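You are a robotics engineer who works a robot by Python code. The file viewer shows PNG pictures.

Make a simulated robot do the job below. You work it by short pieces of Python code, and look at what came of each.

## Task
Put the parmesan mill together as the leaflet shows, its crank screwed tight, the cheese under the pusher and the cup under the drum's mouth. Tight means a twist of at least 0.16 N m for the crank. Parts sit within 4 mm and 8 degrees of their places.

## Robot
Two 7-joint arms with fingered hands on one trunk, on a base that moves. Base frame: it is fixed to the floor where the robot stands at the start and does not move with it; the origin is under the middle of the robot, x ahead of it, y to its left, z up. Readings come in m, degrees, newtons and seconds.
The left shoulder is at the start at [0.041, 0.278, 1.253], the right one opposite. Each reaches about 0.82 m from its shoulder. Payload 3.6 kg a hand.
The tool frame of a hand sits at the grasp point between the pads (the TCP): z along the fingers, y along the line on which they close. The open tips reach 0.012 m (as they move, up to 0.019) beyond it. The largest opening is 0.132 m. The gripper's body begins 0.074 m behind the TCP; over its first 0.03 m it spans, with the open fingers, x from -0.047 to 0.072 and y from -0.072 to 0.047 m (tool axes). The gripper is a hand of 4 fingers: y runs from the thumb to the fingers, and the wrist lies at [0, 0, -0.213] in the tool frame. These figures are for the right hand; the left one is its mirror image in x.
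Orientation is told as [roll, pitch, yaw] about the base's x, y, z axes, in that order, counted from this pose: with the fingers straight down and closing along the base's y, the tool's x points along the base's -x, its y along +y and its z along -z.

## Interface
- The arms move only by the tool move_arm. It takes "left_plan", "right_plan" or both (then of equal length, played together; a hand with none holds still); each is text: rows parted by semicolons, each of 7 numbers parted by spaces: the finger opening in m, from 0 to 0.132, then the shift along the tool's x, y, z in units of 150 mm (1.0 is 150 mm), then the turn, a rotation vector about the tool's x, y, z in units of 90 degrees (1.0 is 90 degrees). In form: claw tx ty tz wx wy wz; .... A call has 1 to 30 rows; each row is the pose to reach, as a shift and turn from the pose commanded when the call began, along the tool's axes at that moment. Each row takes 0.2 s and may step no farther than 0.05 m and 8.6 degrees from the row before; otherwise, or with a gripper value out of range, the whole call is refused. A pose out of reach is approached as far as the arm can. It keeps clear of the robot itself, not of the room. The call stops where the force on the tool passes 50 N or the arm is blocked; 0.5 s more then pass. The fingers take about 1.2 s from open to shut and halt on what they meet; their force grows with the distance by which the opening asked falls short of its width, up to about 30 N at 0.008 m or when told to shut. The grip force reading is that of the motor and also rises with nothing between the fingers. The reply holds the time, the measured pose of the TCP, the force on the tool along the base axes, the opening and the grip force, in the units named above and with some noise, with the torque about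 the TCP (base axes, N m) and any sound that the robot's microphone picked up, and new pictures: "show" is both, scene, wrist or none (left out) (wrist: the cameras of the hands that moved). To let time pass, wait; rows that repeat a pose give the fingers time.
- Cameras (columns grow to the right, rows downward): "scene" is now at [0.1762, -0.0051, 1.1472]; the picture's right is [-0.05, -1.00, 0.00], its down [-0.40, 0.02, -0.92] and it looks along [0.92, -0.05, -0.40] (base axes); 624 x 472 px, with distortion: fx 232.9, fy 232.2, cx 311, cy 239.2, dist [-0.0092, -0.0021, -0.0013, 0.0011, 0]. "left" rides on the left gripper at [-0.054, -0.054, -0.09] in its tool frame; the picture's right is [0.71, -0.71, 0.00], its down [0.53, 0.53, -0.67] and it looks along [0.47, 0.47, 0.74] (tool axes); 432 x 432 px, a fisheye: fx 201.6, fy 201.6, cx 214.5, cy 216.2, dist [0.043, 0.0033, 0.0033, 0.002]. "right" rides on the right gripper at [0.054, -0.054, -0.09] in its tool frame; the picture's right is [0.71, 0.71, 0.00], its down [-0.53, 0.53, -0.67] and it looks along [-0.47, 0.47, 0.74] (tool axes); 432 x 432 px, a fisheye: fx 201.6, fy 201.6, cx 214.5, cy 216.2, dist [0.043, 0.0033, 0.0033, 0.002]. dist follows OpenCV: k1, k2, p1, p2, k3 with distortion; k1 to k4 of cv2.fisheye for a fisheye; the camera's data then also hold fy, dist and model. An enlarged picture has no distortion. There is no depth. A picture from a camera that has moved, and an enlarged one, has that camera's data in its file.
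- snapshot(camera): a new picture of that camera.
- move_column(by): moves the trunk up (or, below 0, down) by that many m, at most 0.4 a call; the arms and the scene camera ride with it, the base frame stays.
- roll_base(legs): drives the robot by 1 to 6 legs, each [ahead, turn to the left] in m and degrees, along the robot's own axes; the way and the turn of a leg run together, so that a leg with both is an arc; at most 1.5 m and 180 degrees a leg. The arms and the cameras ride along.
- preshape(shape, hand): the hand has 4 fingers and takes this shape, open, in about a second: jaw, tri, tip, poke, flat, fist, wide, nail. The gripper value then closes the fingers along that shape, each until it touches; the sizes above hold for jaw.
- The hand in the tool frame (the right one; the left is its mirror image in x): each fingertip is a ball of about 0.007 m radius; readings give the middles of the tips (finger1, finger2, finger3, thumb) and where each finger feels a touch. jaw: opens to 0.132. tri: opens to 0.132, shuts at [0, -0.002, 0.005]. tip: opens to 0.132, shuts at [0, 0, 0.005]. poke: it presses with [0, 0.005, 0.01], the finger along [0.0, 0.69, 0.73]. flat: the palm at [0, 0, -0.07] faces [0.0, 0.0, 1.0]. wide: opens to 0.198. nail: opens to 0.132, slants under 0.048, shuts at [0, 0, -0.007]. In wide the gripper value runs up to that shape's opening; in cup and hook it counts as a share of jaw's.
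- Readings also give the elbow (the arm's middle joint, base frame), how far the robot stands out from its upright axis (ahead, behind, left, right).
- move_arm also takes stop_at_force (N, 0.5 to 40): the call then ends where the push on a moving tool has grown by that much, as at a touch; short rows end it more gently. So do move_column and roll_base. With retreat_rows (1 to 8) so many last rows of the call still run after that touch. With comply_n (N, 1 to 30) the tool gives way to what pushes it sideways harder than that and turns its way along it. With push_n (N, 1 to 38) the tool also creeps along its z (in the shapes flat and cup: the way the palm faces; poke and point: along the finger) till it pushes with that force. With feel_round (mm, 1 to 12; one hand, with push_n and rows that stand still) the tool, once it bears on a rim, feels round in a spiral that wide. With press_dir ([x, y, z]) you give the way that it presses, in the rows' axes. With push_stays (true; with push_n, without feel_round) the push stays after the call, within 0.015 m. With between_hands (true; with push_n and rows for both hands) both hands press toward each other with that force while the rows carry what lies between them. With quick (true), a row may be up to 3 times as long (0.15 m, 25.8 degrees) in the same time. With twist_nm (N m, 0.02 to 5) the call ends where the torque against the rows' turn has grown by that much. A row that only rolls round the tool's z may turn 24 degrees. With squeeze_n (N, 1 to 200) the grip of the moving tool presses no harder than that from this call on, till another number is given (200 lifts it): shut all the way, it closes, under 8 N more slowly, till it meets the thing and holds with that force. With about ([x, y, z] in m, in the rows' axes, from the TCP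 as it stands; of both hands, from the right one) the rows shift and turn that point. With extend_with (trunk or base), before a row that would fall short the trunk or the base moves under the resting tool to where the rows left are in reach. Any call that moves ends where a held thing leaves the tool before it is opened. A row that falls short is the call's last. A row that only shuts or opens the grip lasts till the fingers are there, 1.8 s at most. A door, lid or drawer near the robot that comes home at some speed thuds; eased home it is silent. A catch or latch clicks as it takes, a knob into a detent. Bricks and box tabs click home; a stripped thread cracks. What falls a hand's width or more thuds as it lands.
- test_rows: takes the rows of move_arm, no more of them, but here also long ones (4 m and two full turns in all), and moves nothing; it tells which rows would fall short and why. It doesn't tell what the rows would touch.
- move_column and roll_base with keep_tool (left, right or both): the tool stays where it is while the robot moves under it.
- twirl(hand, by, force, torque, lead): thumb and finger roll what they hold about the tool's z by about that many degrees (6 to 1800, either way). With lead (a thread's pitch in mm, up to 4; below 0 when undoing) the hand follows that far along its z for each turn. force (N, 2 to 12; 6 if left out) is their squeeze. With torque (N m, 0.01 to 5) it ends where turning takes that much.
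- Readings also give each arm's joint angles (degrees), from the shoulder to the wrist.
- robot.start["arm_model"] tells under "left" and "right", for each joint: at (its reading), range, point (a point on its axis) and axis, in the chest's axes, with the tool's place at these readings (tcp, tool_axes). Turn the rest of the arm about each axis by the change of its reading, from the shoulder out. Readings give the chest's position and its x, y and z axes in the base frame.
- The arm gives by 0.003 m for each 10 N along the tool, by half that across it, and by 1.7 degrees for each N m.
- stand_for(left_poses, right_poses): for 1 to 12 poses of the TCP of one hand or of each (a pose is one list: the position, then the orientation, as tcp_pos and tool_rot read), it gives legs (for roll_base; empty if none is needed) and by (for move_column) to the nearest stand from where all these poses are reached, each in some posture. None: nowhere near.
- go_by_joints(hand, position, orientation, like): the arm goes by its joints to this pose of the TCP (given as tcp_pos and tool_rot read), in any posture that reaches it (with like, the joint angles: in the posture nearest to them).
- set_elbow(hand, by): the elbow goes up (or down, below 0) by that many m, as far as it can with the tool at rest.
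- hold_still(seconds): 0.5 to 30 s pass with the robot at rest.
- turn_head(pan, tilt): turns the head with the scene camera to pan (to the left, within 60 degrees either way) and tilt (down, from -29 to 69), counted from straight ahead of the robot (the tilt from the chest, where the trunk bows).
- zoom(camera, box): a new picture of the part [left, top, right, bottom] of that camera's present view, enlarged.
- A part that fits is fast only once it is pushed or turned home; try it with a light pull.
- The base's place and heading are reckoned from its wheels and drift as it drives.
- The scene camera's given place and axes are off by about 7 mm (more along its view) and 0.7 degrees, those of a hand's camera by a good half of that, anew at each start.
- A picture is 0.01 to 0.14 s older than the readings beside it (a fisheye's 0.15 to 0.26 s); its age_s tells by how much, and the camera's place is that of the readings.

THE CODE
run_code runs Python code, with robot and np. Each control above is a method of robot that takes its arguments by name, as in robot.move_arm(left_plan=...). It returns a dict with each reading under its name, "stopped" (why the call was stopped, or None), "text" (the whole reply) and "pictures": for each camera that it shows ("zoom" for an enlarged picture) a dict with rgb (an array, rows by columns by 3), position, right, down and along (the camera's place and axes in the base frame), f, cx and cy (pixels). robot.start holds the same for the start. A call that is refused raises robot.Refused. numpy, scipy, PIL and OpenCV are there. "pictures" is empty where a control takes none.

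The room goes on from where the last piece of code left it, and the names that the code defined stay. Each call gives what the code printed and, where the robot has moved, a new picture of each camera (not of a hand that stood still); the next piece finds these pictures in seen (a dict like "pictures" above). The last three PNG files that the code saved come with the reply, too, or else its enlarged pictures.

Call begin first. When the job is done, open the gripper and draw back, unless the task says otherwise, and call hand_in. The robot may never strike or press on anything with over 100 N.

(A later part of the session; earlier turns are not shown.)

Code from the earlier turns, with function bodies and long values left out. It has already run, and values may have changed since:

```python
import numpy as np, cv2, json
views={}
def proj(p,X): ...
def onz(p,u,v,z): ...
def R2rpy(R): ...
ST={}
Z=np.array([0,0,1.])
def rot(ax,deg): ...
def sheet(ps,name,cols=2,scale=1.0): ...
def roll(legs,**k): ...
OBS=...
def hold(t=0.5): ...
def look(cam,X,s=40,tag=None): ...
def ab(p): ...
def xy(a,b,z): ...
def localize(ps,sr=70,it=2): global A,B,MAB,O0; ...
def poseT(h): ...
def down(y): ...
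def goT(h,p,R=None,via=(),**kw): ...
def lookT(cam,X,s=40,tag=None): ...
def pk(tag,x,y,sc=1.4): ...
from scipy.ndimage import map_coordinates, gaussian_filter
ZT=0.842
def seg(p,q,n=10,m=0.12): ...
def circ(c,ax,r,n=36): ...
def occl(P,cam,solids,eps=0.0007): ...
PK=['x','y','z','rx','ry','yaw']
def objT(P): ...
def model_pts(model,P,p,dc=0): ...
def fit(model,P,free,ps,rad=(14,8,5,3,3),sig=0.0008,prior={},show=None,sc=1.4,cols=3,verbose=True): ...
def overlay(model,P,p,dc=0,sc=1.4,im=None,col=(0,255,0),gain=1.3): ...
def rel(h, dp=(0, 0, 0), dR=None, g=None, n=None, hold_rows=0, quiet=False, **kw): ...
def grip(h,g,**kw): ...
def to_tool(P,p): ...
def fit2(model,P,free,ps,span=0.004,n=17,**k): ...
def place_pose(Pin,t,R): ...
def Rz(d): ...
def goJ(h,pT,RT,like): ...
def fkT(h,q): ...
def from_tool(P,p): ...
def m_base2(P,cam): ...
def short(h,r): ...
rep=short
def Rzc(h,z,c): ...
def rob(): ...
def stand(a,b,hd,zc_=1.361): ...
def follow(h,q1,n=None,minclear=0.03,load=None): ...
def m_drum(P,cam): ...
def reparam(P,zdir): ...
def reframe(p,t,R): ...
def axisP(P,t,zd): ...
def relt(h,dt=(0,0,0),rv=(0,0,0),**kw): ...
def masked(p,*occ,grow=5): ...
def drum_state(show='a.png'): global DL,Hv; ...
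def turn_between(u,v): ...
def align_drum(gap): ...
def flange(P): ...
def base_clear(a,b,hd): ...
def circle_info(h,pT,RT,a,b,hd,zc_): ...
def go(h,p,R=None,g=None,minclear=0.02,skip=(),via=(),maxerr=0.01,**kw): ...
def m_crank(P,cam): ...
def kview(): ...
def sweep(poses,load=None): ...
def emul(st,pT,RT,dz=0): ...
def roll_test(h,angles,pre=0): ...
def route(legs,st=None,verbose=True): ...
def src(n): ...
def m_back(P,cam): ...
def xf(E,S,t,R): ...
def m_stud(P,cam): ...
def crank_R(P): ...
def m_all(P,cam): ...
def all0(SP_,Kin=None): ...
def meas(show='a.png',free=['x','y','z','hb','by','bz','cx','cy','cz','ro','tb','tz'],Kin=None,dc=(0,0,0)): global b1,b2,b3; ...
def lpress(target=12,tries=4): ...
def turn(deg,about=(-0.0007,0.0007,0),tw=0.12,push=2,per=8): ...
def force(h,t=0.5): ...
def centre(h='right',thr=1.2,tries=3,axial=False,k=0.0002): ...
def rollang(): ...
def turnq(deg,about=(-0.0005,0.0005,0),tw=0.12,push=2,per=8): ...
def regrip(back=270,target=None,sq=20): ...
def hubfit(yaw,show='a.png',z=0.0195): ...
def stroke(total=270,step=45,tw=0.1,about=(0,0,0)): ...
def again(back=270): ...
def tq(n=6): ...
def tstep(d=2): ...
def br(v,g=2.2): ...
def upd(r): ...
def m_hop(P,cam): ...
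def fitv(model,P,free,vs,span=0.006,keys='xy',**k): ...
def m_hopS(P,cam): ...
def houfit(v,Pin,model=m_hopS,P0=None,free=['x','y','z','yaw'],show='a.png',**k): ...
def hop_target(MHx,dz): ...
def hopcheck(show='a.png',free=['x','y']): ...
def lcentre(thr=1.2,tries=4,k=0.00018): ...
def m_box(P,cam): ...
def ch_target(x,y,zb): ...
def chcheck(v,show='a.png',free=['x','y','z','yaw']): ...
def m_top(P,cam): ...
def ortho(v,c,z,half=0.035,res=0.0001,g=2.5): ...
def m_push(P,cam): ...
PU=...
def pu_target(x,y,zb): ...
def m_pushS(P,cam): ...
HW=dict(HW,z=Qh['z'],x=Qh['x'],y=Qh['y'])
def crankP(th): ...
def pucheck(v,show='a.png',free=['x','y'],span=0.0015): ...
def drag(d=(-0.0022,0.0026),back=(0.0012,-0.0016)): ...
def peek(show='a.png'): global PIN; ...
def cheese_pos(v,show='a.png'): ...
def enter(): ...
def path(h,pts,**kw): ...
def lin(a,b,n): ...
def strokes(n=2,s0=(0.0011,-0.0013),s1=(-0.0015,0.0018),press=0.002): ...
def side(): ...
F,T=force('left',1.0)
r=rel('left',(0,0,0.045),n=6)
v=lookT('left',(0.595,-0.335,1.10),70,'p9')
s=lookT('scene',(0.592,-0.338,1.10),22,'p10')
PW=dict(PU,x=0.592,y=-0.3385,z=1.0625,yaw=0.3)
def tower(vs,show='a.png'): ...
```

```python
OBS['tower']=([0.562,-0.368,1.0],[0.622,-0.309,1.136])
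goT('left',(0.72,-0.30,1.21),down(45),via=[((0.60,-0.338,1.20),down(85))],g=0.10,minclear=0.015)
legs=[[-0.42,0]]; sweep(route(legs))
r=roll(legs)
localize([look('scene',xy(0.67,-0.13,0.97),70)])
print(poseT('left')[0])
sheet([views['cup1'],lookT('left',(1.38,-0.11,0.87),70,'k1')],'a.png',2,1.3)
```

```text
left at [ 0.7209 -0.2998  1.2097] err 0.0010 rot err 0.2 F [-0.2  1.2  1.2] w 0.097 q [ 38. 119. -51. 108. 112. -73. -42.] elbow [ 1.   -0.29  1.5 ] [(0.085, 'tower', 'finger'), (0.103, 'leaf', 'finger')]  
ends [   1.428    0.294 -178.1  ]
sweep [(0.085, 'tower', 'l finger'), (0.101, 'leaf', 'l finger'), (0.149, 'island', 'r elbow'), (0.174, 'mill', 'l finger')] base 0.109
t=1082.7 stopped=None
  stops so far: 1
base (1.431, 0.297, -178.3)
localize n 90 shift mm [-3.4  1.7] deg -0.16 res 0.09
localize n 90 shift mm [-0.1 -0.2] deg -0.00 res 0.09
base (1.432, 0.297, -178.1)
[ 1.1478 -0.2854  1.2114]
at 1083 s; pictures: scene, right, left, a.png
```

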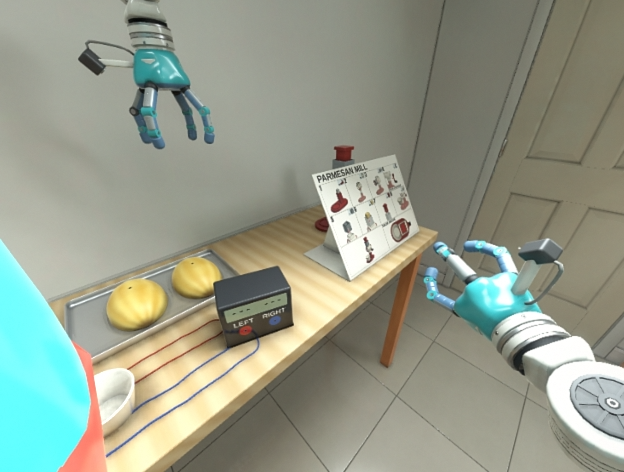

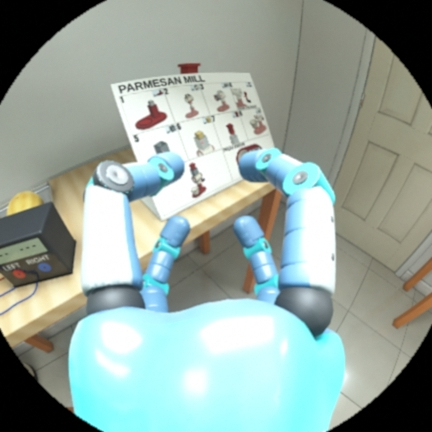

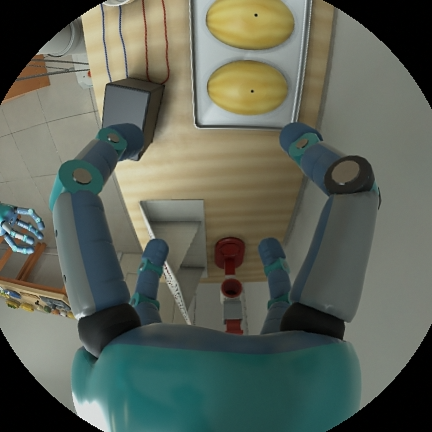

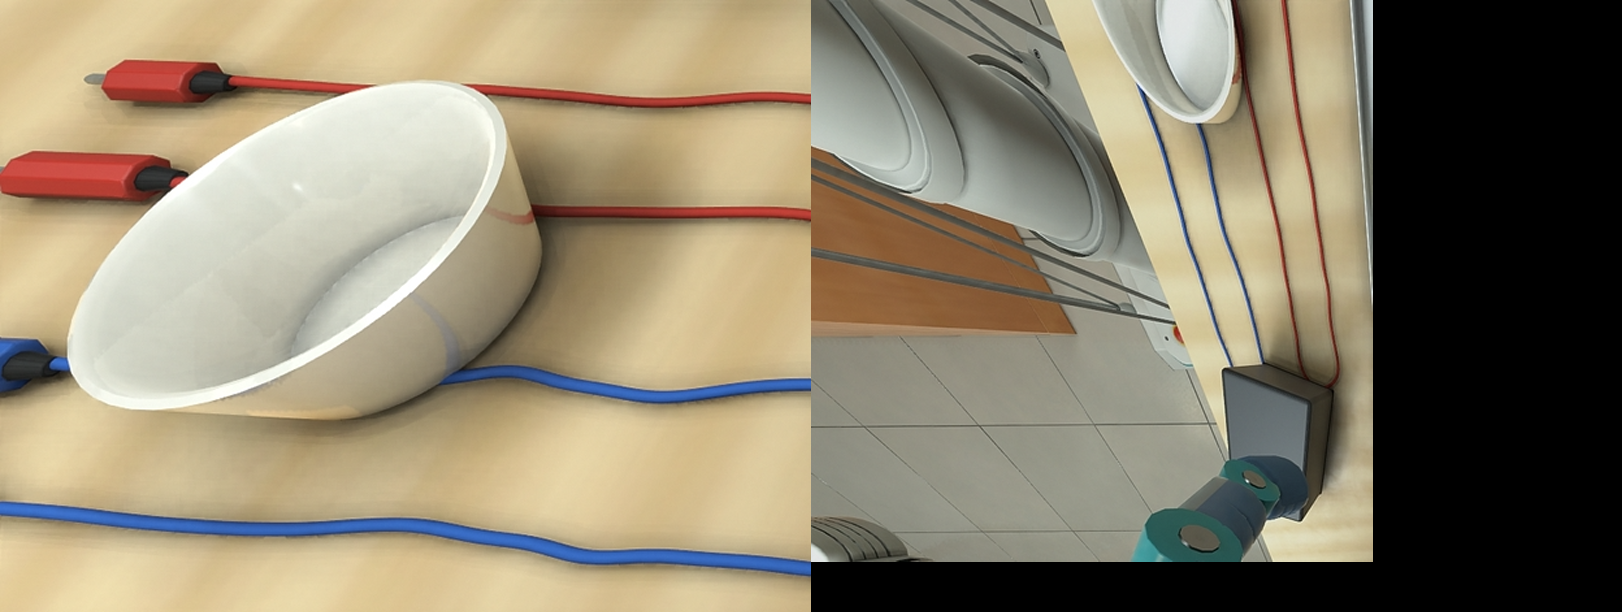

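```python
print(ab(ST['right_elbow']))
legs=[[-0.27,0]]; sweep(route(legs))
r=roll(legs)
r=upd(robot.turn_head(pan=40,tilt=30))
localize([look('scene',xy(0.67,-0.13,0.97),55)])
print(poseT('left')[0])
k2=lookT('scene',(1.375,-0.11,0.865),40,'k2'); k3=lookT('left',(1.375,-0.11,0.865),50,'k3')
sheet([k2,k3],'a.png',2,1.4)
```

```text
[1.1858 0.5772 1.1305]
ends [   1.702    0.306 -178.1  ]
sweep [(0.141, 'island', 'r elbow'), (0.188, 'box', 'r finger'), (0.196, 'wall', 'l elbow'), (0.225, 'table', 'r finger')] base 0.112
t=1084.9 stopped=None
  stops so far: 1
base (1.697, 0.302, -178.3)
localize n 90 shift mm [-2.   2.5] deg -0.01 res 0.09
localize n 90 shift mm [-0.1 -0.1] deg -0.01 res 0.09
base (1.698, 0.299, -178.3)
[ 1.4126 -0.2792  1.2099]
at 1086 s; pictures: scene, right, left, a.png
```

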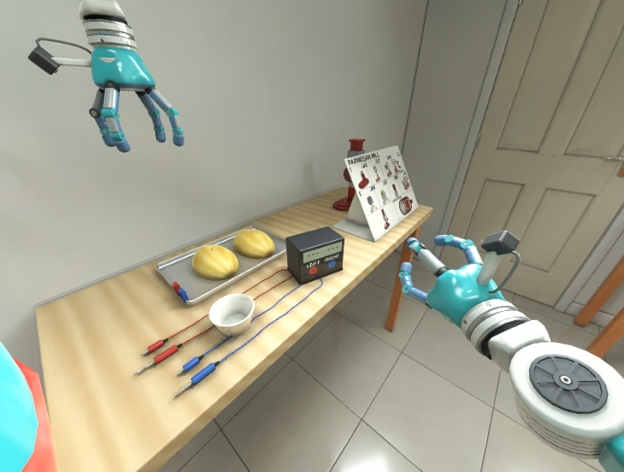

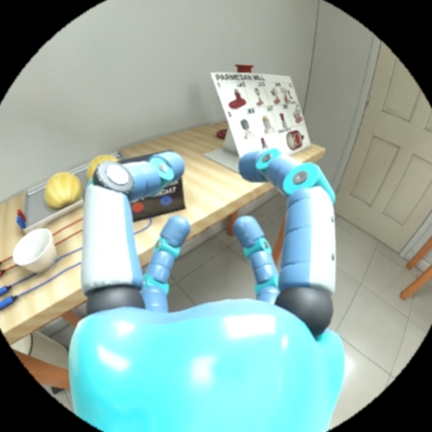

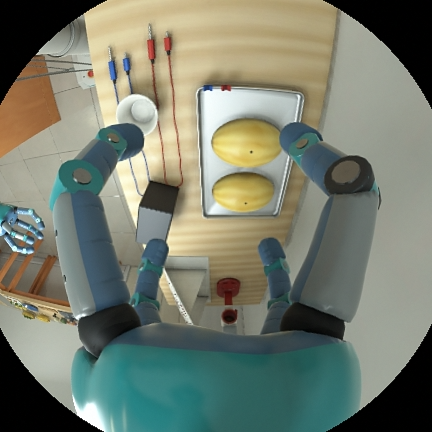

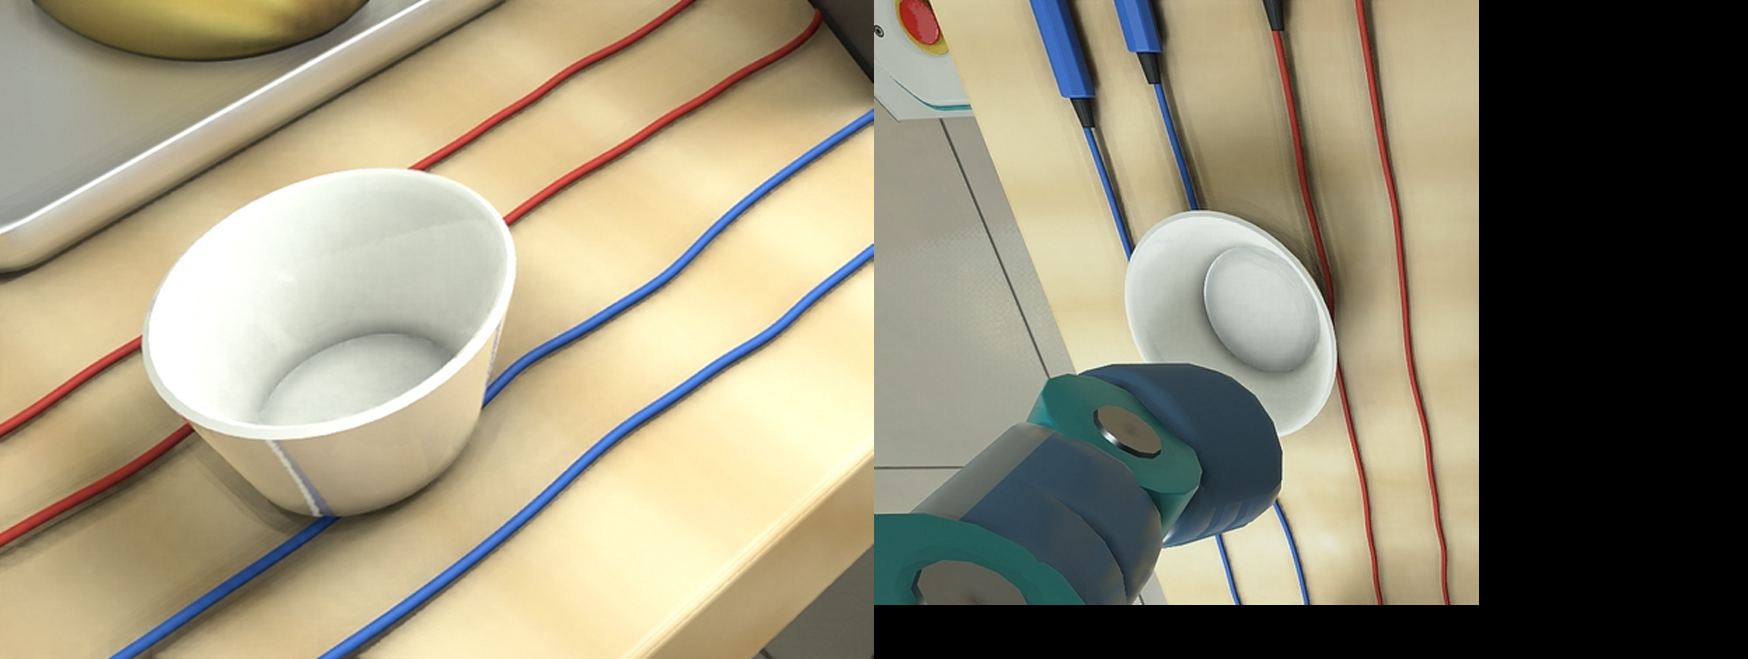

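```python
goT('left',(1.36,-0.13,1.03),down(45),g=0.12,via=[((1.38,-0.22,1.12),down(45))])
hold(0.5)
k4=lookT('left',(1.375,-0.11,0.865),70,'k4'); k2=lookT('scene',(1.375,-0.11,0.865),32,'k2')
def m_cup(P,cam):
    z=(0,0,1); H=P['H']; Rt,Rb,w=P['Rt'],P['Rb'],P['w']
    E=[circ((0,0,H),z,Rt,40),circ((0,0,H),z,Rt-w,40),circ((0,0,P['hf']),z,P['Rf'],24),circ((0,0,0),z,Rb,30)]
    # cone silhouettes
    k=(Rt-Rb)/H; za=-Rb/k; d=cam-np.array([0,0,za]); rho=np.hypot(d[0],d[1]); c=k*d[2]/max(rho,1e-6)
    if abs(c)<1:
        for s in(1,-1):
            t=np.arctan2(d[1],d[0])+s*np.arccos(c); u=np.array([np.cos(t),np.sin(t),0]); E.append(seg(u*Rb,u*Rt+[0,0,H],8))
    # own visibility
    out=[]
    for i,(X,T) in enumerate(E):
        keep=np.ones(len(X),bool)
        s_=(H-X[:,2])/(cam[2]-X[:,2]); Y=X+(cam-X)*s_[:,None]; rr=np.hypot(Y[:,0],Y[:,1])
        if i==2: keep=rr<Rt-w-0.001
        if i==3:
            u=X/np.linalg.norm(X,axis=1,keepdims=True); keep=(((cam-X)*np.c_[u[:,0],u[:,1],-k*np.ones(len(X))]).sum(1)>0.002)&(rr>Rt+0.001)
        X=X.copy(); X[~keep]=[0,0,-0.02]; out.append((X,T))
    return out,[('box',(-0.002,-0.002,-0.022),(0.002,0.002,-0.018))]
print([onz(*pk('k2',x,y,1),0.89).round(3) for x,y in [(50,250),(430,150)]])
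sheet([k4,k2],'a.png',2,1.4)
```

```text
left at [ 1.3607 -0.1289  1.03  ] err 0.0013 rot err 0.3 F [ 0.9 -0.7 -0.4] w 0.1187 q [ 35.  84. -55. 116.  78. -72.  -5.] elbow [ 1.59 -0.28  1.34] [(0.09, 'box', 'finger'), (0.128, 'fruit', 'finger')]  
[array([ 1.437, -0.141,  0.89 ]), array([ 1.344, -0.092,  0.89 ])]
at 1088 s; pictures: scene, left, a.png
```

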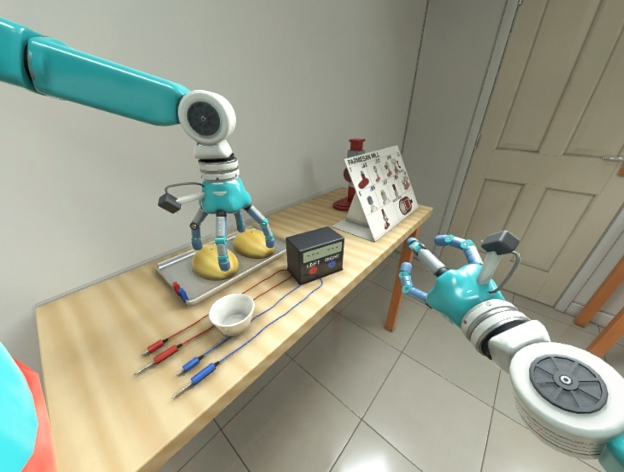

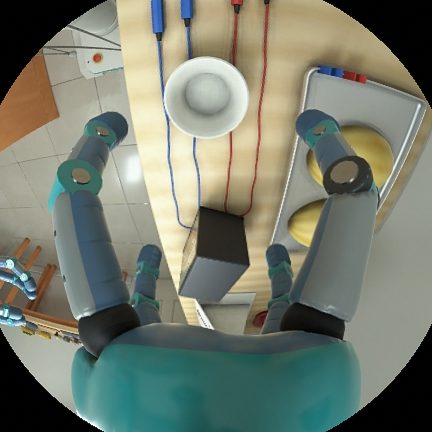

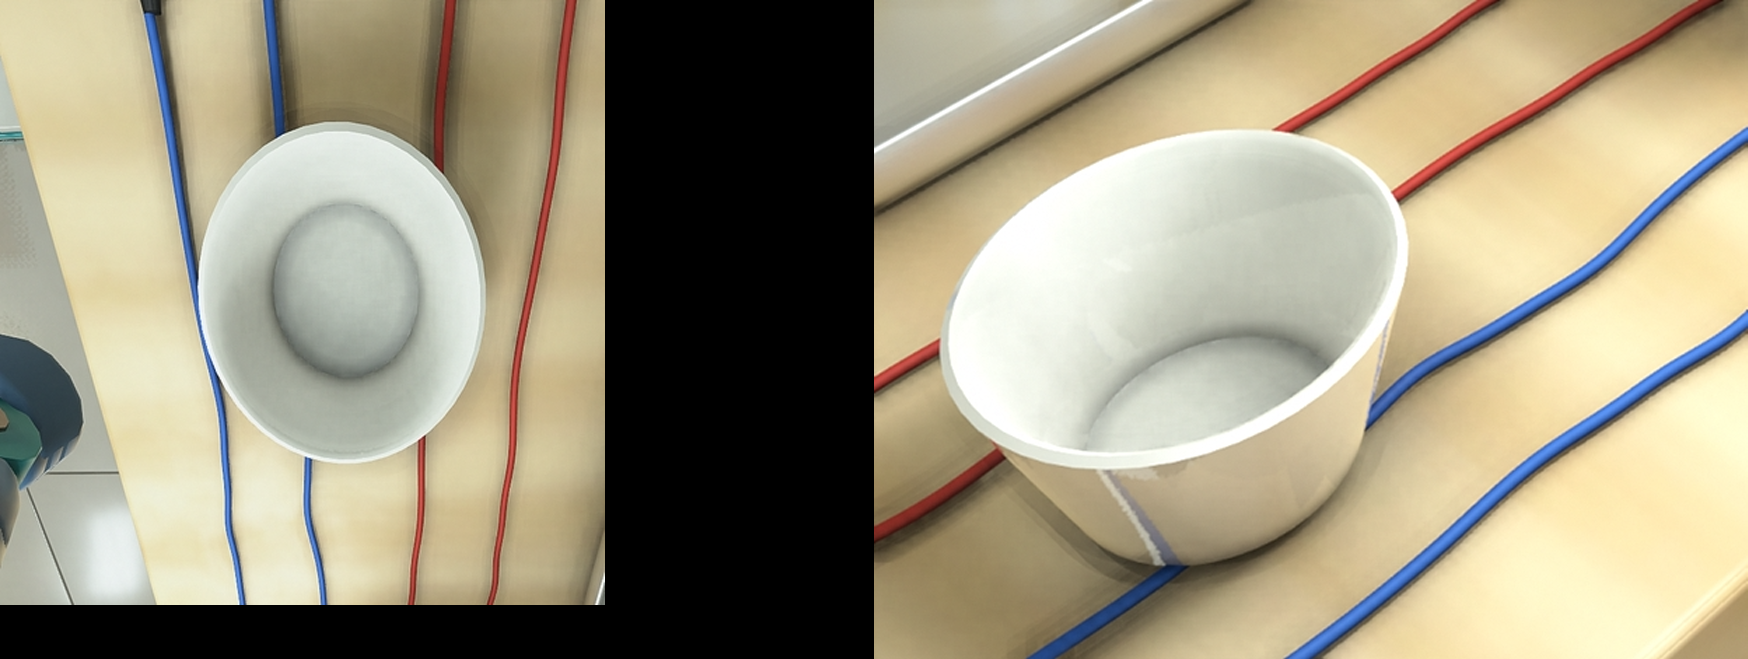

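```python
def circfit(P):
    P=np.array(P)[:,:2]; A_=np.c_[2*P,np.ones(len(P))]; s=np.linalg.lstsq(A_,(P**2).sum(1),rcond=None)[0]; return s[:2].round(4),round(float(np.sqrt(s[2]+s[:2]@s[:2])),4)
for z in (0.89,0.895,0.90):
    print(z,circfit([onz(*pk('k4',x,y),z) for x,y in [(338,122),(486,292),(345,463),(198,290)]]),circfit([onz(*pk('k2',x-874,y),z) for x,y in [(941,345),(1255,129),(1409,245),(1110,468)]]))
```

```text
0.89 (array([ 1.3961, -0.1199]), 0.0461) (array([ 1.3965, -0.1209]), 0.0458)
0.895 (array([ 1.3969, -0.1201]), 0.0451) (array([ 1.3986, -0.116 ]), 0.0452)
0.9 (array([ 1.3977, -0.1202]), 0.0441) (array([ 1.4006, -0.1111]), 0.0445)
at 1088 s; pictures: none, as the robot has not moved
```

```python
CU=dict(x=1.3963,y=-0.1199,z=ZT,yaw=0.,rx=0.,ry=0.,H=0.049,Rt=0.0459,Rb=0.032,w=0.0022,hf=0.003,Rf=0.029)
CU=fitv(m_cup,CU,['x','y','H','Rt','Rb','w','Rf'],[k4,k2,views['k3']],sig=0.0015,show='a.png',sc=1.0,cols=3,span=0.004)
hold(0.5)
```

```text
view offset mm [0.  0.1 0. ]
  view offset mm [ 0.5 -1.6  0. ]
  view offset mm [-0.4 -1.6  0. ]
x=1.3960(0.0009) y=-0.1199(0.0009) H=0.0484(0.0004) Rt=0.0459(0.0000) Rb=0.0312(0.0003) w=0.0019(0.0001) Rf=0.0284(0.0002)
 n [87, 83, 92] view shifts mm [[-0.2, -0.1, -0.7], [0.1, 0.3, -0.1], [0.0, -0.2, 0.2]]
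at 1089 s; pictures: scene, a.png
```

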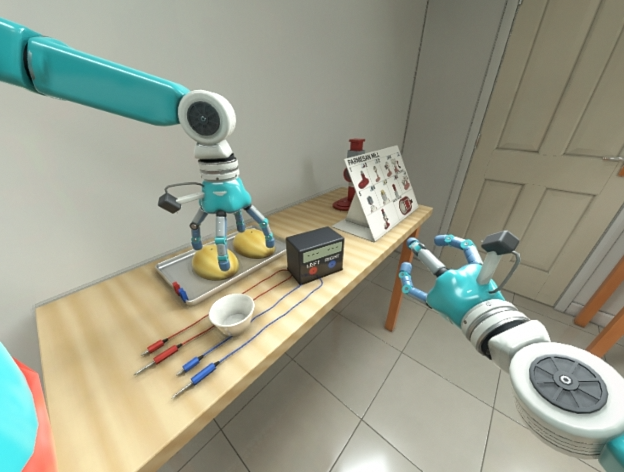

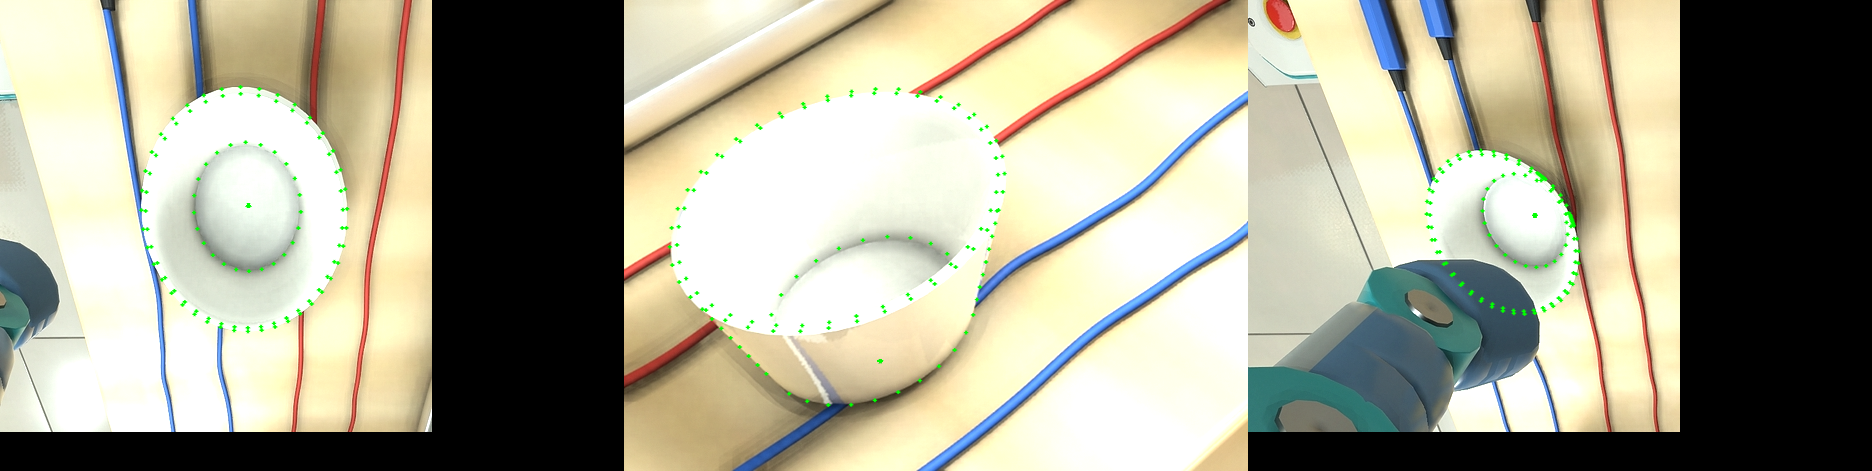

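```python
CU.update(z=ZT,H=0.0487)
r=upd(robot.preshape(shape='tip',hand='left')); print(r['left_fingertips'])
r=grip('left',0.026); print(r['left_fingertips'])
def cup_grasp(c,phi,depth=0.014):
    u=np.array([np.cos(np.radians(phi)),np.sin(np.radians(phi)),0]); al=np.arctan2(CU['Rt']-CU['Rb'],CU['H'])
    z=-np.sin(al)*u-np.cos(al)*Z; y=-np.cos(al)*u+np.sin(al)*Z; R=np.array([np.cross(y,z),y,z]).T
    h=CU['H']-depth; con=np.array(c)+u*(CU['Rb']+h*np.tan(al)-0.001)+Z*h
    return con-0.005*z,R
pg,Rg=cup_grasp([CU['x'],CU['y'],ZT],-20); print(pg,R2rpy(Rg))
goT('left',pg-0.05*Rg[:,2],Rg,via=[(pg-0.11*Rg[:,2],Rg)])
hold(0.5)
v=lookT('left',(CU['x']+0.01,CU['y'],0.88),95,'k5'); s=lookT('scene',(1.42,-0.125,0.90),45,'k6')
Q=fit2(m_cup,CU,['x','y','z'],[v],sig=1e-5,show=None)
sheet([overlay(m_cup,Q,v,0,1.4,gain=0.9),cv2.resize(np.asarray(s['rgb']).astype(np.uint8),None,fx=1.3,fy=1.3)],'a.png',2)
```

```text
[[-0.0928, 0.0004, -0.0074], [0.0002, 0.0729, 0.0042], [0.0932, 0.0002, -0.0073], [0.0004, -0.0736, 0.0053]]
left [ 1.3607 -0.129   1.0304] rpy [-0.2  0.1 45. ] F [-0.  -0.2  0. ] T [ 0.02  0.02 -0.03] w 0.0256 gf 0.1  
[[-0.0945, 0.0004, -0.0066], [0.0001, 0.019, 0.0055], [0.0943, -0.0004, -0.0066], [0.0002, -0.0193, 0.005]]
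[ 1.4357 -0.1344  0.8815] [16.7878  0.     70.    ]
left at [ 1.4485 -0.1386  0.9288] err 0.0011 rot err 0.1 F [-0.  -0.1 -0.5] w 0.0255 q [  7.  90. -59. 123.  41. -34.  38.] elbow [ 1.66 -0.29  1.34] [(0.069, 'table', 'finger'), (0.082, 'fruit', 'knuckle')]  
x=1.3942(0.0004) y=-0.1203(0.0002) z=0.8399(0.0004)
 n [78] view shifts mm [[-0.0, -0.0, 0.0]]
at 1095 s; pictures: scene, left, a.png
```

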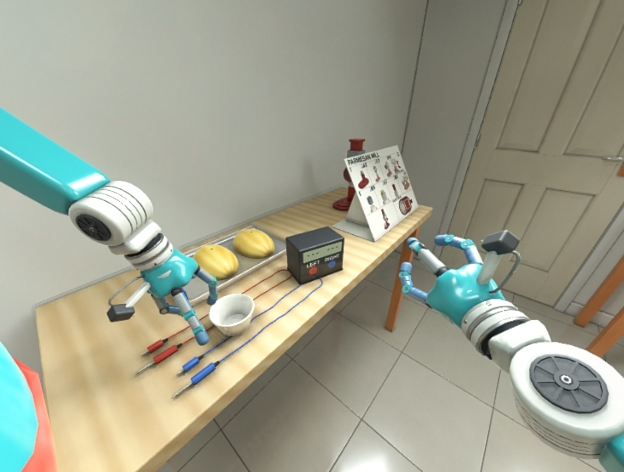

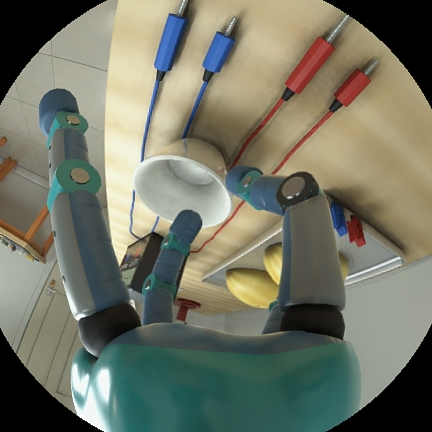

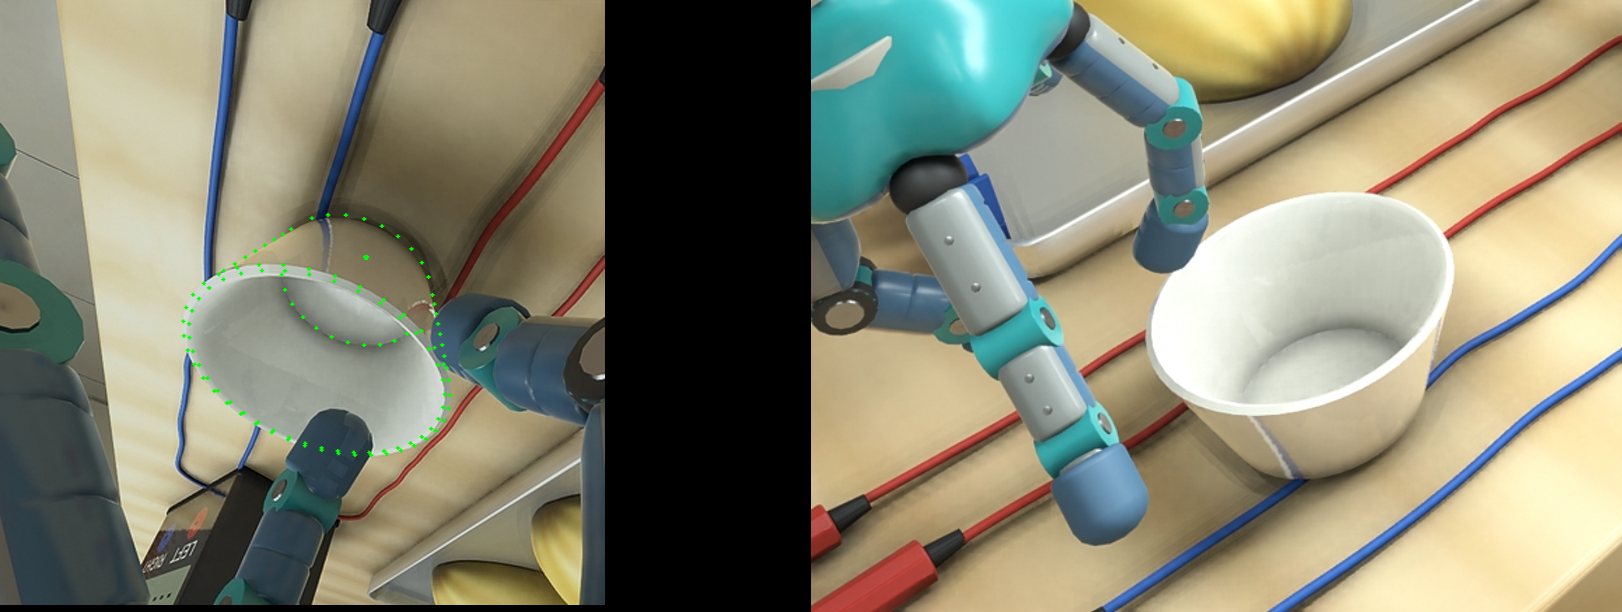

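```python
Q=fit2(m_cup,CU,['x','y'],[v],sig=1e-5,show=None)
pg,Rg=cup_grasp([Q['x'],Q['y'],ZT],-20); print(pg)
p=poseT('left')[0]
r=rel('left',(pg-0.022*Rg[:,2])-p,n=4); hold(0.5)
v=lookT('left',(CU['x']+0.01,CU['y'],0.88),100,'k5')
Q=fit2(m_cup,Q,['x','y'],[v],sig=1e-5,show=None,span=0.003)
pg,Rg=cup_grasp([Q['x'],Q['y'],ZT],-20); print(pg)
p=poseT('left')[0]
r=rel('left',pg-p,n=8,stop_at_force=2.5); assert not r['stopped']
hold(0.5)
v=lookT('left',(CU['x']+0.015,CU['y'],0.88),100,'k5'); s=lookT('scene',(1.42,-0.125,0.88),35,'k6')
Q=fit2(m_cup,Q,['x','y'],[v],sig=1e-5,show=None,span=0.002)
print('off in tool',(Rg.T@(cup_grasp([Q['x'],Q['y'],ZT],-20)[0]-poseT('left')[0])*1e3).round(1))
sheet([overlay(m_cup,Q,v,0,1.4,gain=0.9),cv2.resize(np.asarray(s['rgb']).astype(np.uint8),None,fx=1.3,fy=1.3)],'a.png',2)
```

```text
x=1.3942(0.0002) y=-0.1206(0.0002)
 n [72] view shifts mm [[-0.0, 0.0, 0.0]]
[ 1.4338 -0.135   0.8815]
left [ 1.4394 -0.1375  0.9032] rpy [16.8 -0.1 70.1] F [-0.4 -0.4 -0.4] T [ 0.03  0.04 -0.03] w 0.0255 gf 0.0  
x=1.3940(0.0000) y=-0.1218(0.0002)
 n [70] view shifts mm [[-0.0, 0.0, 0.0]]
[ 1.4336 -0.1362  0.8815]
left [ 1.4331 -0.1355  0.8812] rpy [16.9 -0.1 70.1] F [-0.2  0.6  0.4] T [ 0.   -0.01 -0.03] w 0.0255 gf 0.0  
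x=1.3948(0.0002) y=-0.1214(0.0002)
 n [75] view shifts mm [[0.0, -0.0, -0.0]]
off in tool [-0.2 -1.3 -0.5]
at 1099 s; pictures: scene, left, a.png
```

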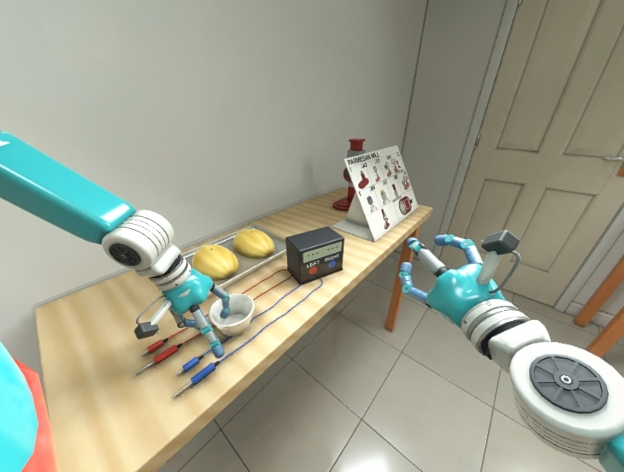

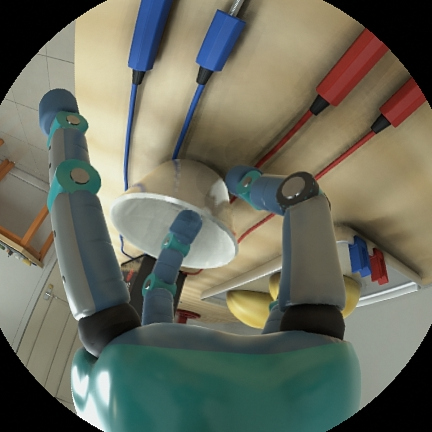

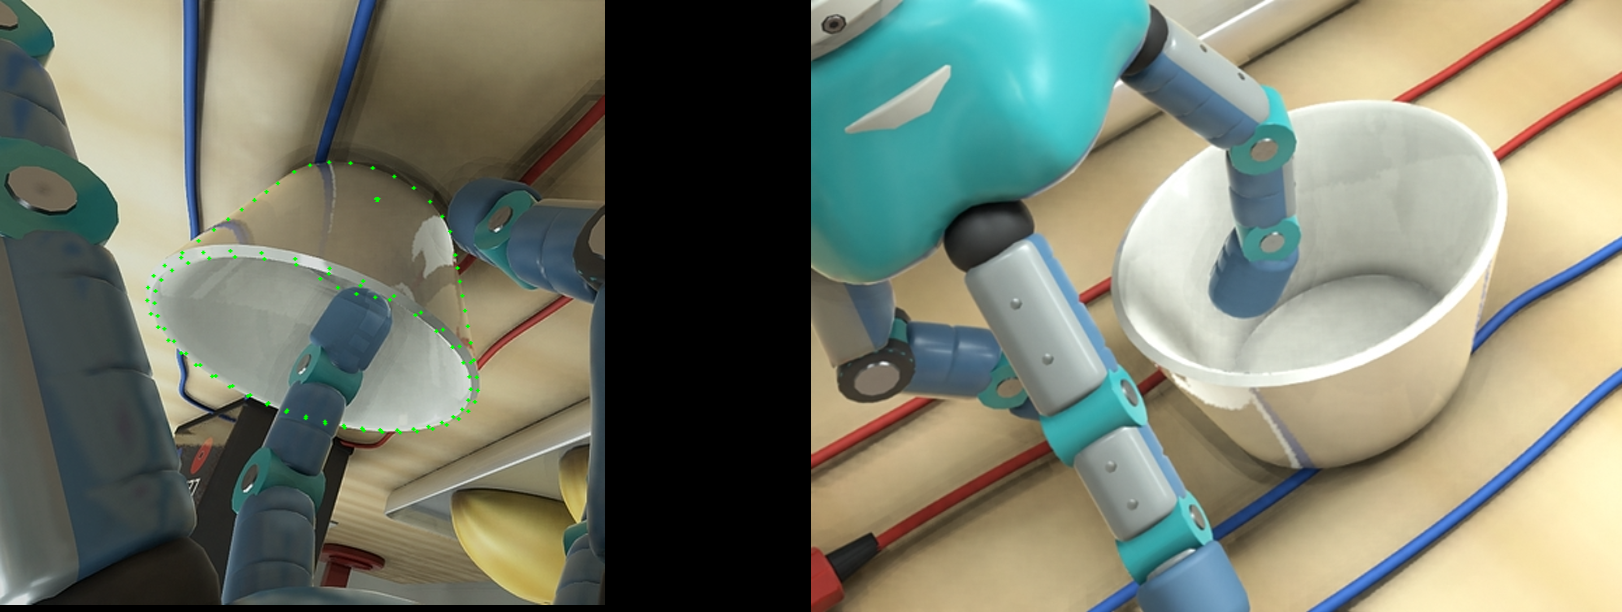

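```python
relt('left',(0,-0.0015,0),n=1,quiet=True)
r=grip('left',0.0,squeeze_n=16); print(r['left_fingertips'],r.get('left_touch'))
r=hold(0.8); rep('left',r)
v0=lookT('left',(CU['x']+0.015,CU['y'],0.88),100,'k5'); U0=to_tool(Q,v0)
r=rel('left',(0,0,0.022),n=7); r=hold(1.0); rep('left',r); print(r.get('left_touch'))
v=lookT('left',(CU['x']+0.015,CU['y'],0.90),100,'k7'); s=lookT('scene',(1.41,-0.125,0.885),38,'k6')
CU.update(H=0.049)
W0=from_tool(U0,v)
W1=fit(m_cup,W0,['x','y','z','rx','ry'],[v],rad=(16,12,8,5,3,2,2),sig=1e-5)
W2=fit(m_cup,W1,['x','y','z','rx','ry'],[v,s],rad=(12,8,5,3,2,2),sig=0.001)
sheet([overlay(m_cup,W1,v,0,1.4,gain=0.9),overlay(m_cup,W2,s,0,1.3,gain=0.9)],'a.png',2)
print({k:round(W0[k],4) for k in PK})
```

```text
left [ 1.4341 -0.1359  0.8802] rpy [16.9 -0.1 70.1] F [-0.2 -0.1  0.1] T [-0.01  0.04 -0.01] w 0.0 gf 15.9  
[[-0.0909, 0.0001, -0.0041], [-0.0001, 0.0061, 0.005], [0.0922, -0.0001, -0.0056], [0.0003, -0.0058, 0.0049]] [None, [0.0005, 0.0025, 0.0049], None, [0.0007, -0.0019, 0.0049]]
left [ 1.4341 -0.1358  0.8802] rpy [16.9 -0.1 70.1] F [-0.1 -0.2 -0. ] T [ 0.   -0.01 -0.05] w 0.0 gf 16.8  
left [ 1.436  -0.137   0.9019] rpy [16.8  0.  70.1] F [ 0.6  0.3 -1.6] T [-0.03 -0.03 -0.01] w 0.0 gf 15.7  
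left [ 1.436  -0.1369  0.9017] rpy [16.8 -0.1 70.1] F [ 0.1  0.  -1.1] T [ 0.01 -0.06  0.01] w 0.0 gf 16.1  
[None, [-0.0003, 0.0033, 0.0051], None, [-0.0009, -0.0016, 0.005]]
x=1.3986(0.0006) y=-0.1274(0.0003) z=0.8651(0.0003) rx=-7.66(0.38) ry=-3.41(0.31)
 n [47] view shifts mm [[-0.0, 0.0, -0.0]]
x=1.3971(0.0008) y=-0.1286(0.0008) z=0.8633(0.0009) rx=-10.08(0.20) ry=-2.88(0.17)
 n [35, 58] view shifts mm [[0.8, 0.2, -0.9], [-0.8, -0.2, 0.9]]
{'x': 1.3941, 'y': -0.1219, 'z': 0.8641, 'rx': -0.0146, 'ry': -0.1376, 'yaw': -0.1909}
at 1104 s; pictures: scene, left, a.png
```

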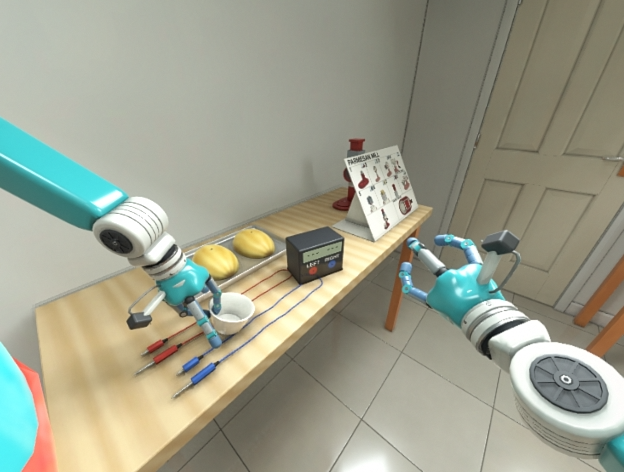

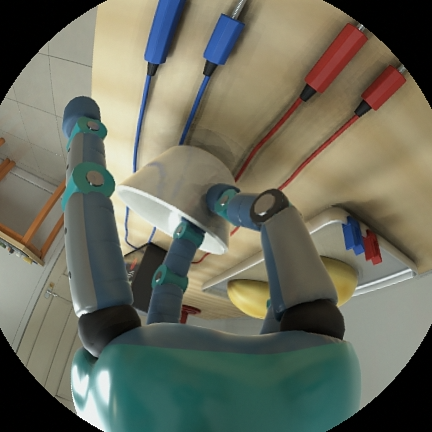

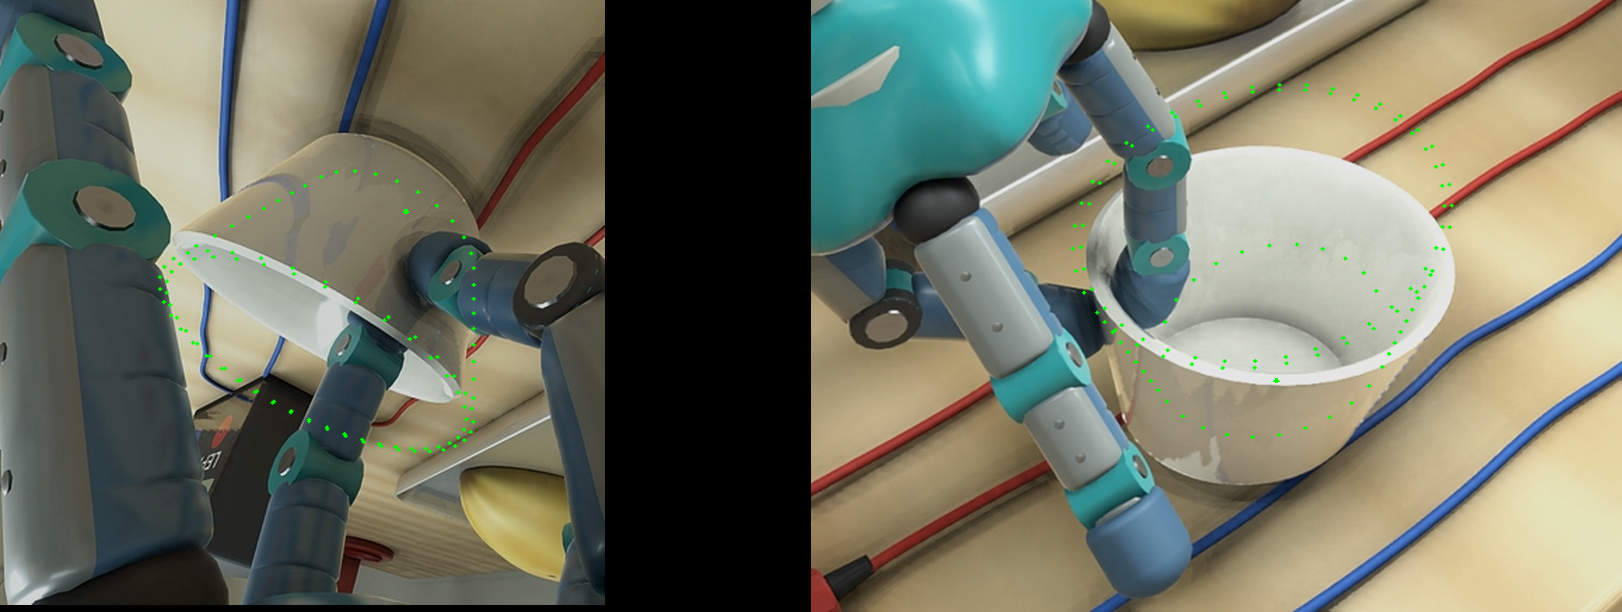

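```python
def cupfit(vs,W0,con,Rt,angs=range(0,32,2),show='a.png',verbose=True):
    # try sags about the tool's x through the pinch, keep the best, then refine
    best=None
    for a_ in angs:
        Rr=rot(Rt[:,0],a_); t,R=objT(W0); P=axisP(W0,con+Rr@(t-con),(Rr@R)[:,2]); sc=0
        for v in vs:
            X,Tn,S,cam,tt,RR=model_pts(m_cup,P,v); vis=~occl(X,cam,S); uv=proj(v,X@RR.T+tt)[vis]
            g=cv2.GaussianBlur(np.asarray(v['rgb']).astype(np.float32).mean(2),(0,0),1.2); gm=cv2.GaussianBlur(np.hypot(cv2.Sobel(g,-1,1,0),cv2.Sobel(g,-1,0,1)),(0,0),2.5)
            sc+=np.minimum(map_coordinates(gm,[uv[:,1],uv[:,0]],order=1),60).mean()
        if best is None or sc>best[0]: best=(sc,a_,P)
    if verbose: print('start sag',best[1])
    W=fit(m_cup,best[2],['x','y','z','rx','ry'],vs,rad=(10,7,5,3,2,2),sig=0.001,verbose=verbose)
    if show: sheet([overlay(m_cup,W,v,0,1.3,gain=0.9) for v in vs],show,2)
    return W
p,R=poseT('left'); con=p+R@[0,0,0.005]
print(R[:,0], rot(R[:,0],10)@Z)
W=cupfit([v,s],W0,con,R,angs=range(-30,32,2))
print('axis',objT(W)[1][:,2].round(3))
hold(0.5)
```

```text
[-0.3407 -0.9402 -0.0017] [-0.1632  0.0592  0.9848]
start sag 20
x=1.4104(0.0007) y=-0.1239(0.0008) z=0.8545(0.0008) rx=-7.30(0.15) ry=-17.66(0.13)
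 n [114, 67] view shifts mm [[0.1, 0.7, -0.3], [-0.1, -0.7, 0.3]]
axis [-0.301  0.127  0.945]
at 1105 s; pictures: scene, a.png
```

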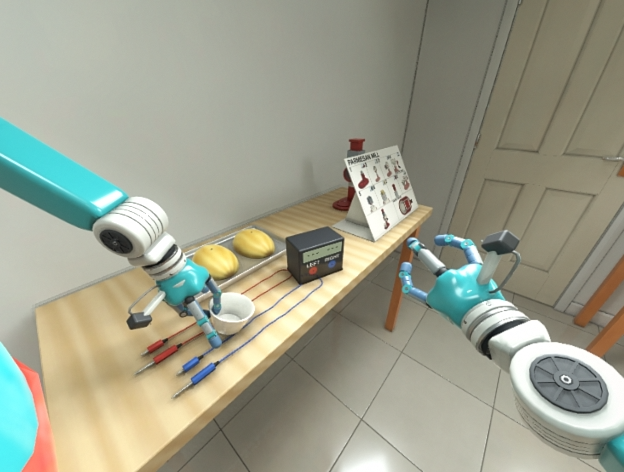

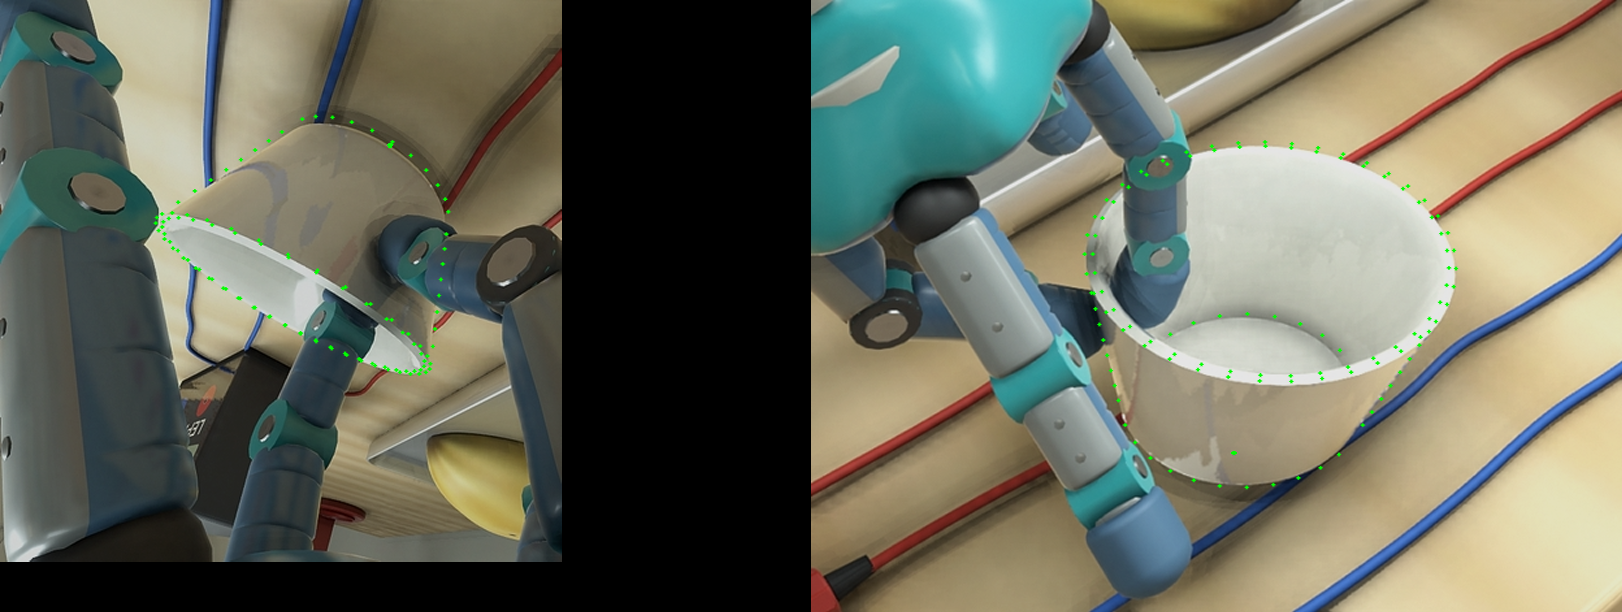

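```python
def cupstate(W):
    p,R=poseT('left'); con=p+R@[0,0,0.005]; t,Rc=objT(W); q=Rc.T@(con-t)
    tilt=np.degrees(np.arccos(Rc[2,2])); print('pinch depth mm %.1f radius %.1f'%((CU['H']-q[2])*1e3,np.hypot(q[0],q[1])*1e3),'tilt %.1f'%tilt,'axis',Rc[:,2].round(3),'lowest z %.4f'%(t[2]-CU['Rb']*np.sin(np.radians(tilt))))
cupstate(W)
r=rel('left',(0,0,-0.0215),n=12)
r=grip('left',0.02)
hold(0.5)
v=lookT('left',(CU['x']+0.015,CU['y'],0.88),100,'k5'); s=lookT('scene',(1.41,-0.125,0.87),38,'k6')
Q=fit2(m_cup,Q,['x','y'],[v],sig=1e-5,show=None,span=0.012,n=33)
Q2=fit2(m_cup,Q,['x','y'],[s],sig=1e-5,show=None,span=0.004)
sheet([overlay(m_cup,Q,v,0,1.3,gain=0.9),overlay(m_cup,Q2,s,0,1.3,gain=0.9)],'a.png',2)
```

```text
pinch depth mm 17.8 radius 39.6 tilt 19.1 axis [-0.301  0.127  0.945] lowest z 0.8443
left [ 1.4352 -0.1344  0.8824] rpy [16.9 -0.1 70.1] F [ 0.2 -0.3  0.1] T [ 0.02 -0.02  0.05] w 0.0 gf 15.9  
left [ 1.4351 -0.1343  0.8826] rpy [16.9 -0.1 70.1] F [ 0.1 -0.2 -0.1] T [-0.   -0.01  0.03] w 0.0199 gf 0.1  
x=1.3969(0.0002) y=-0.1182(0.0002)
 n [86] view shifts mm [[0.0, 0.0, -0.0]]
x=1.3996(0.0001) y=-0.1197(0.0002)
 n [82] view shifts mm [[0.0, 0.0, 0.0]]
at 1109 s; pictures: scene, left, a.png
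```

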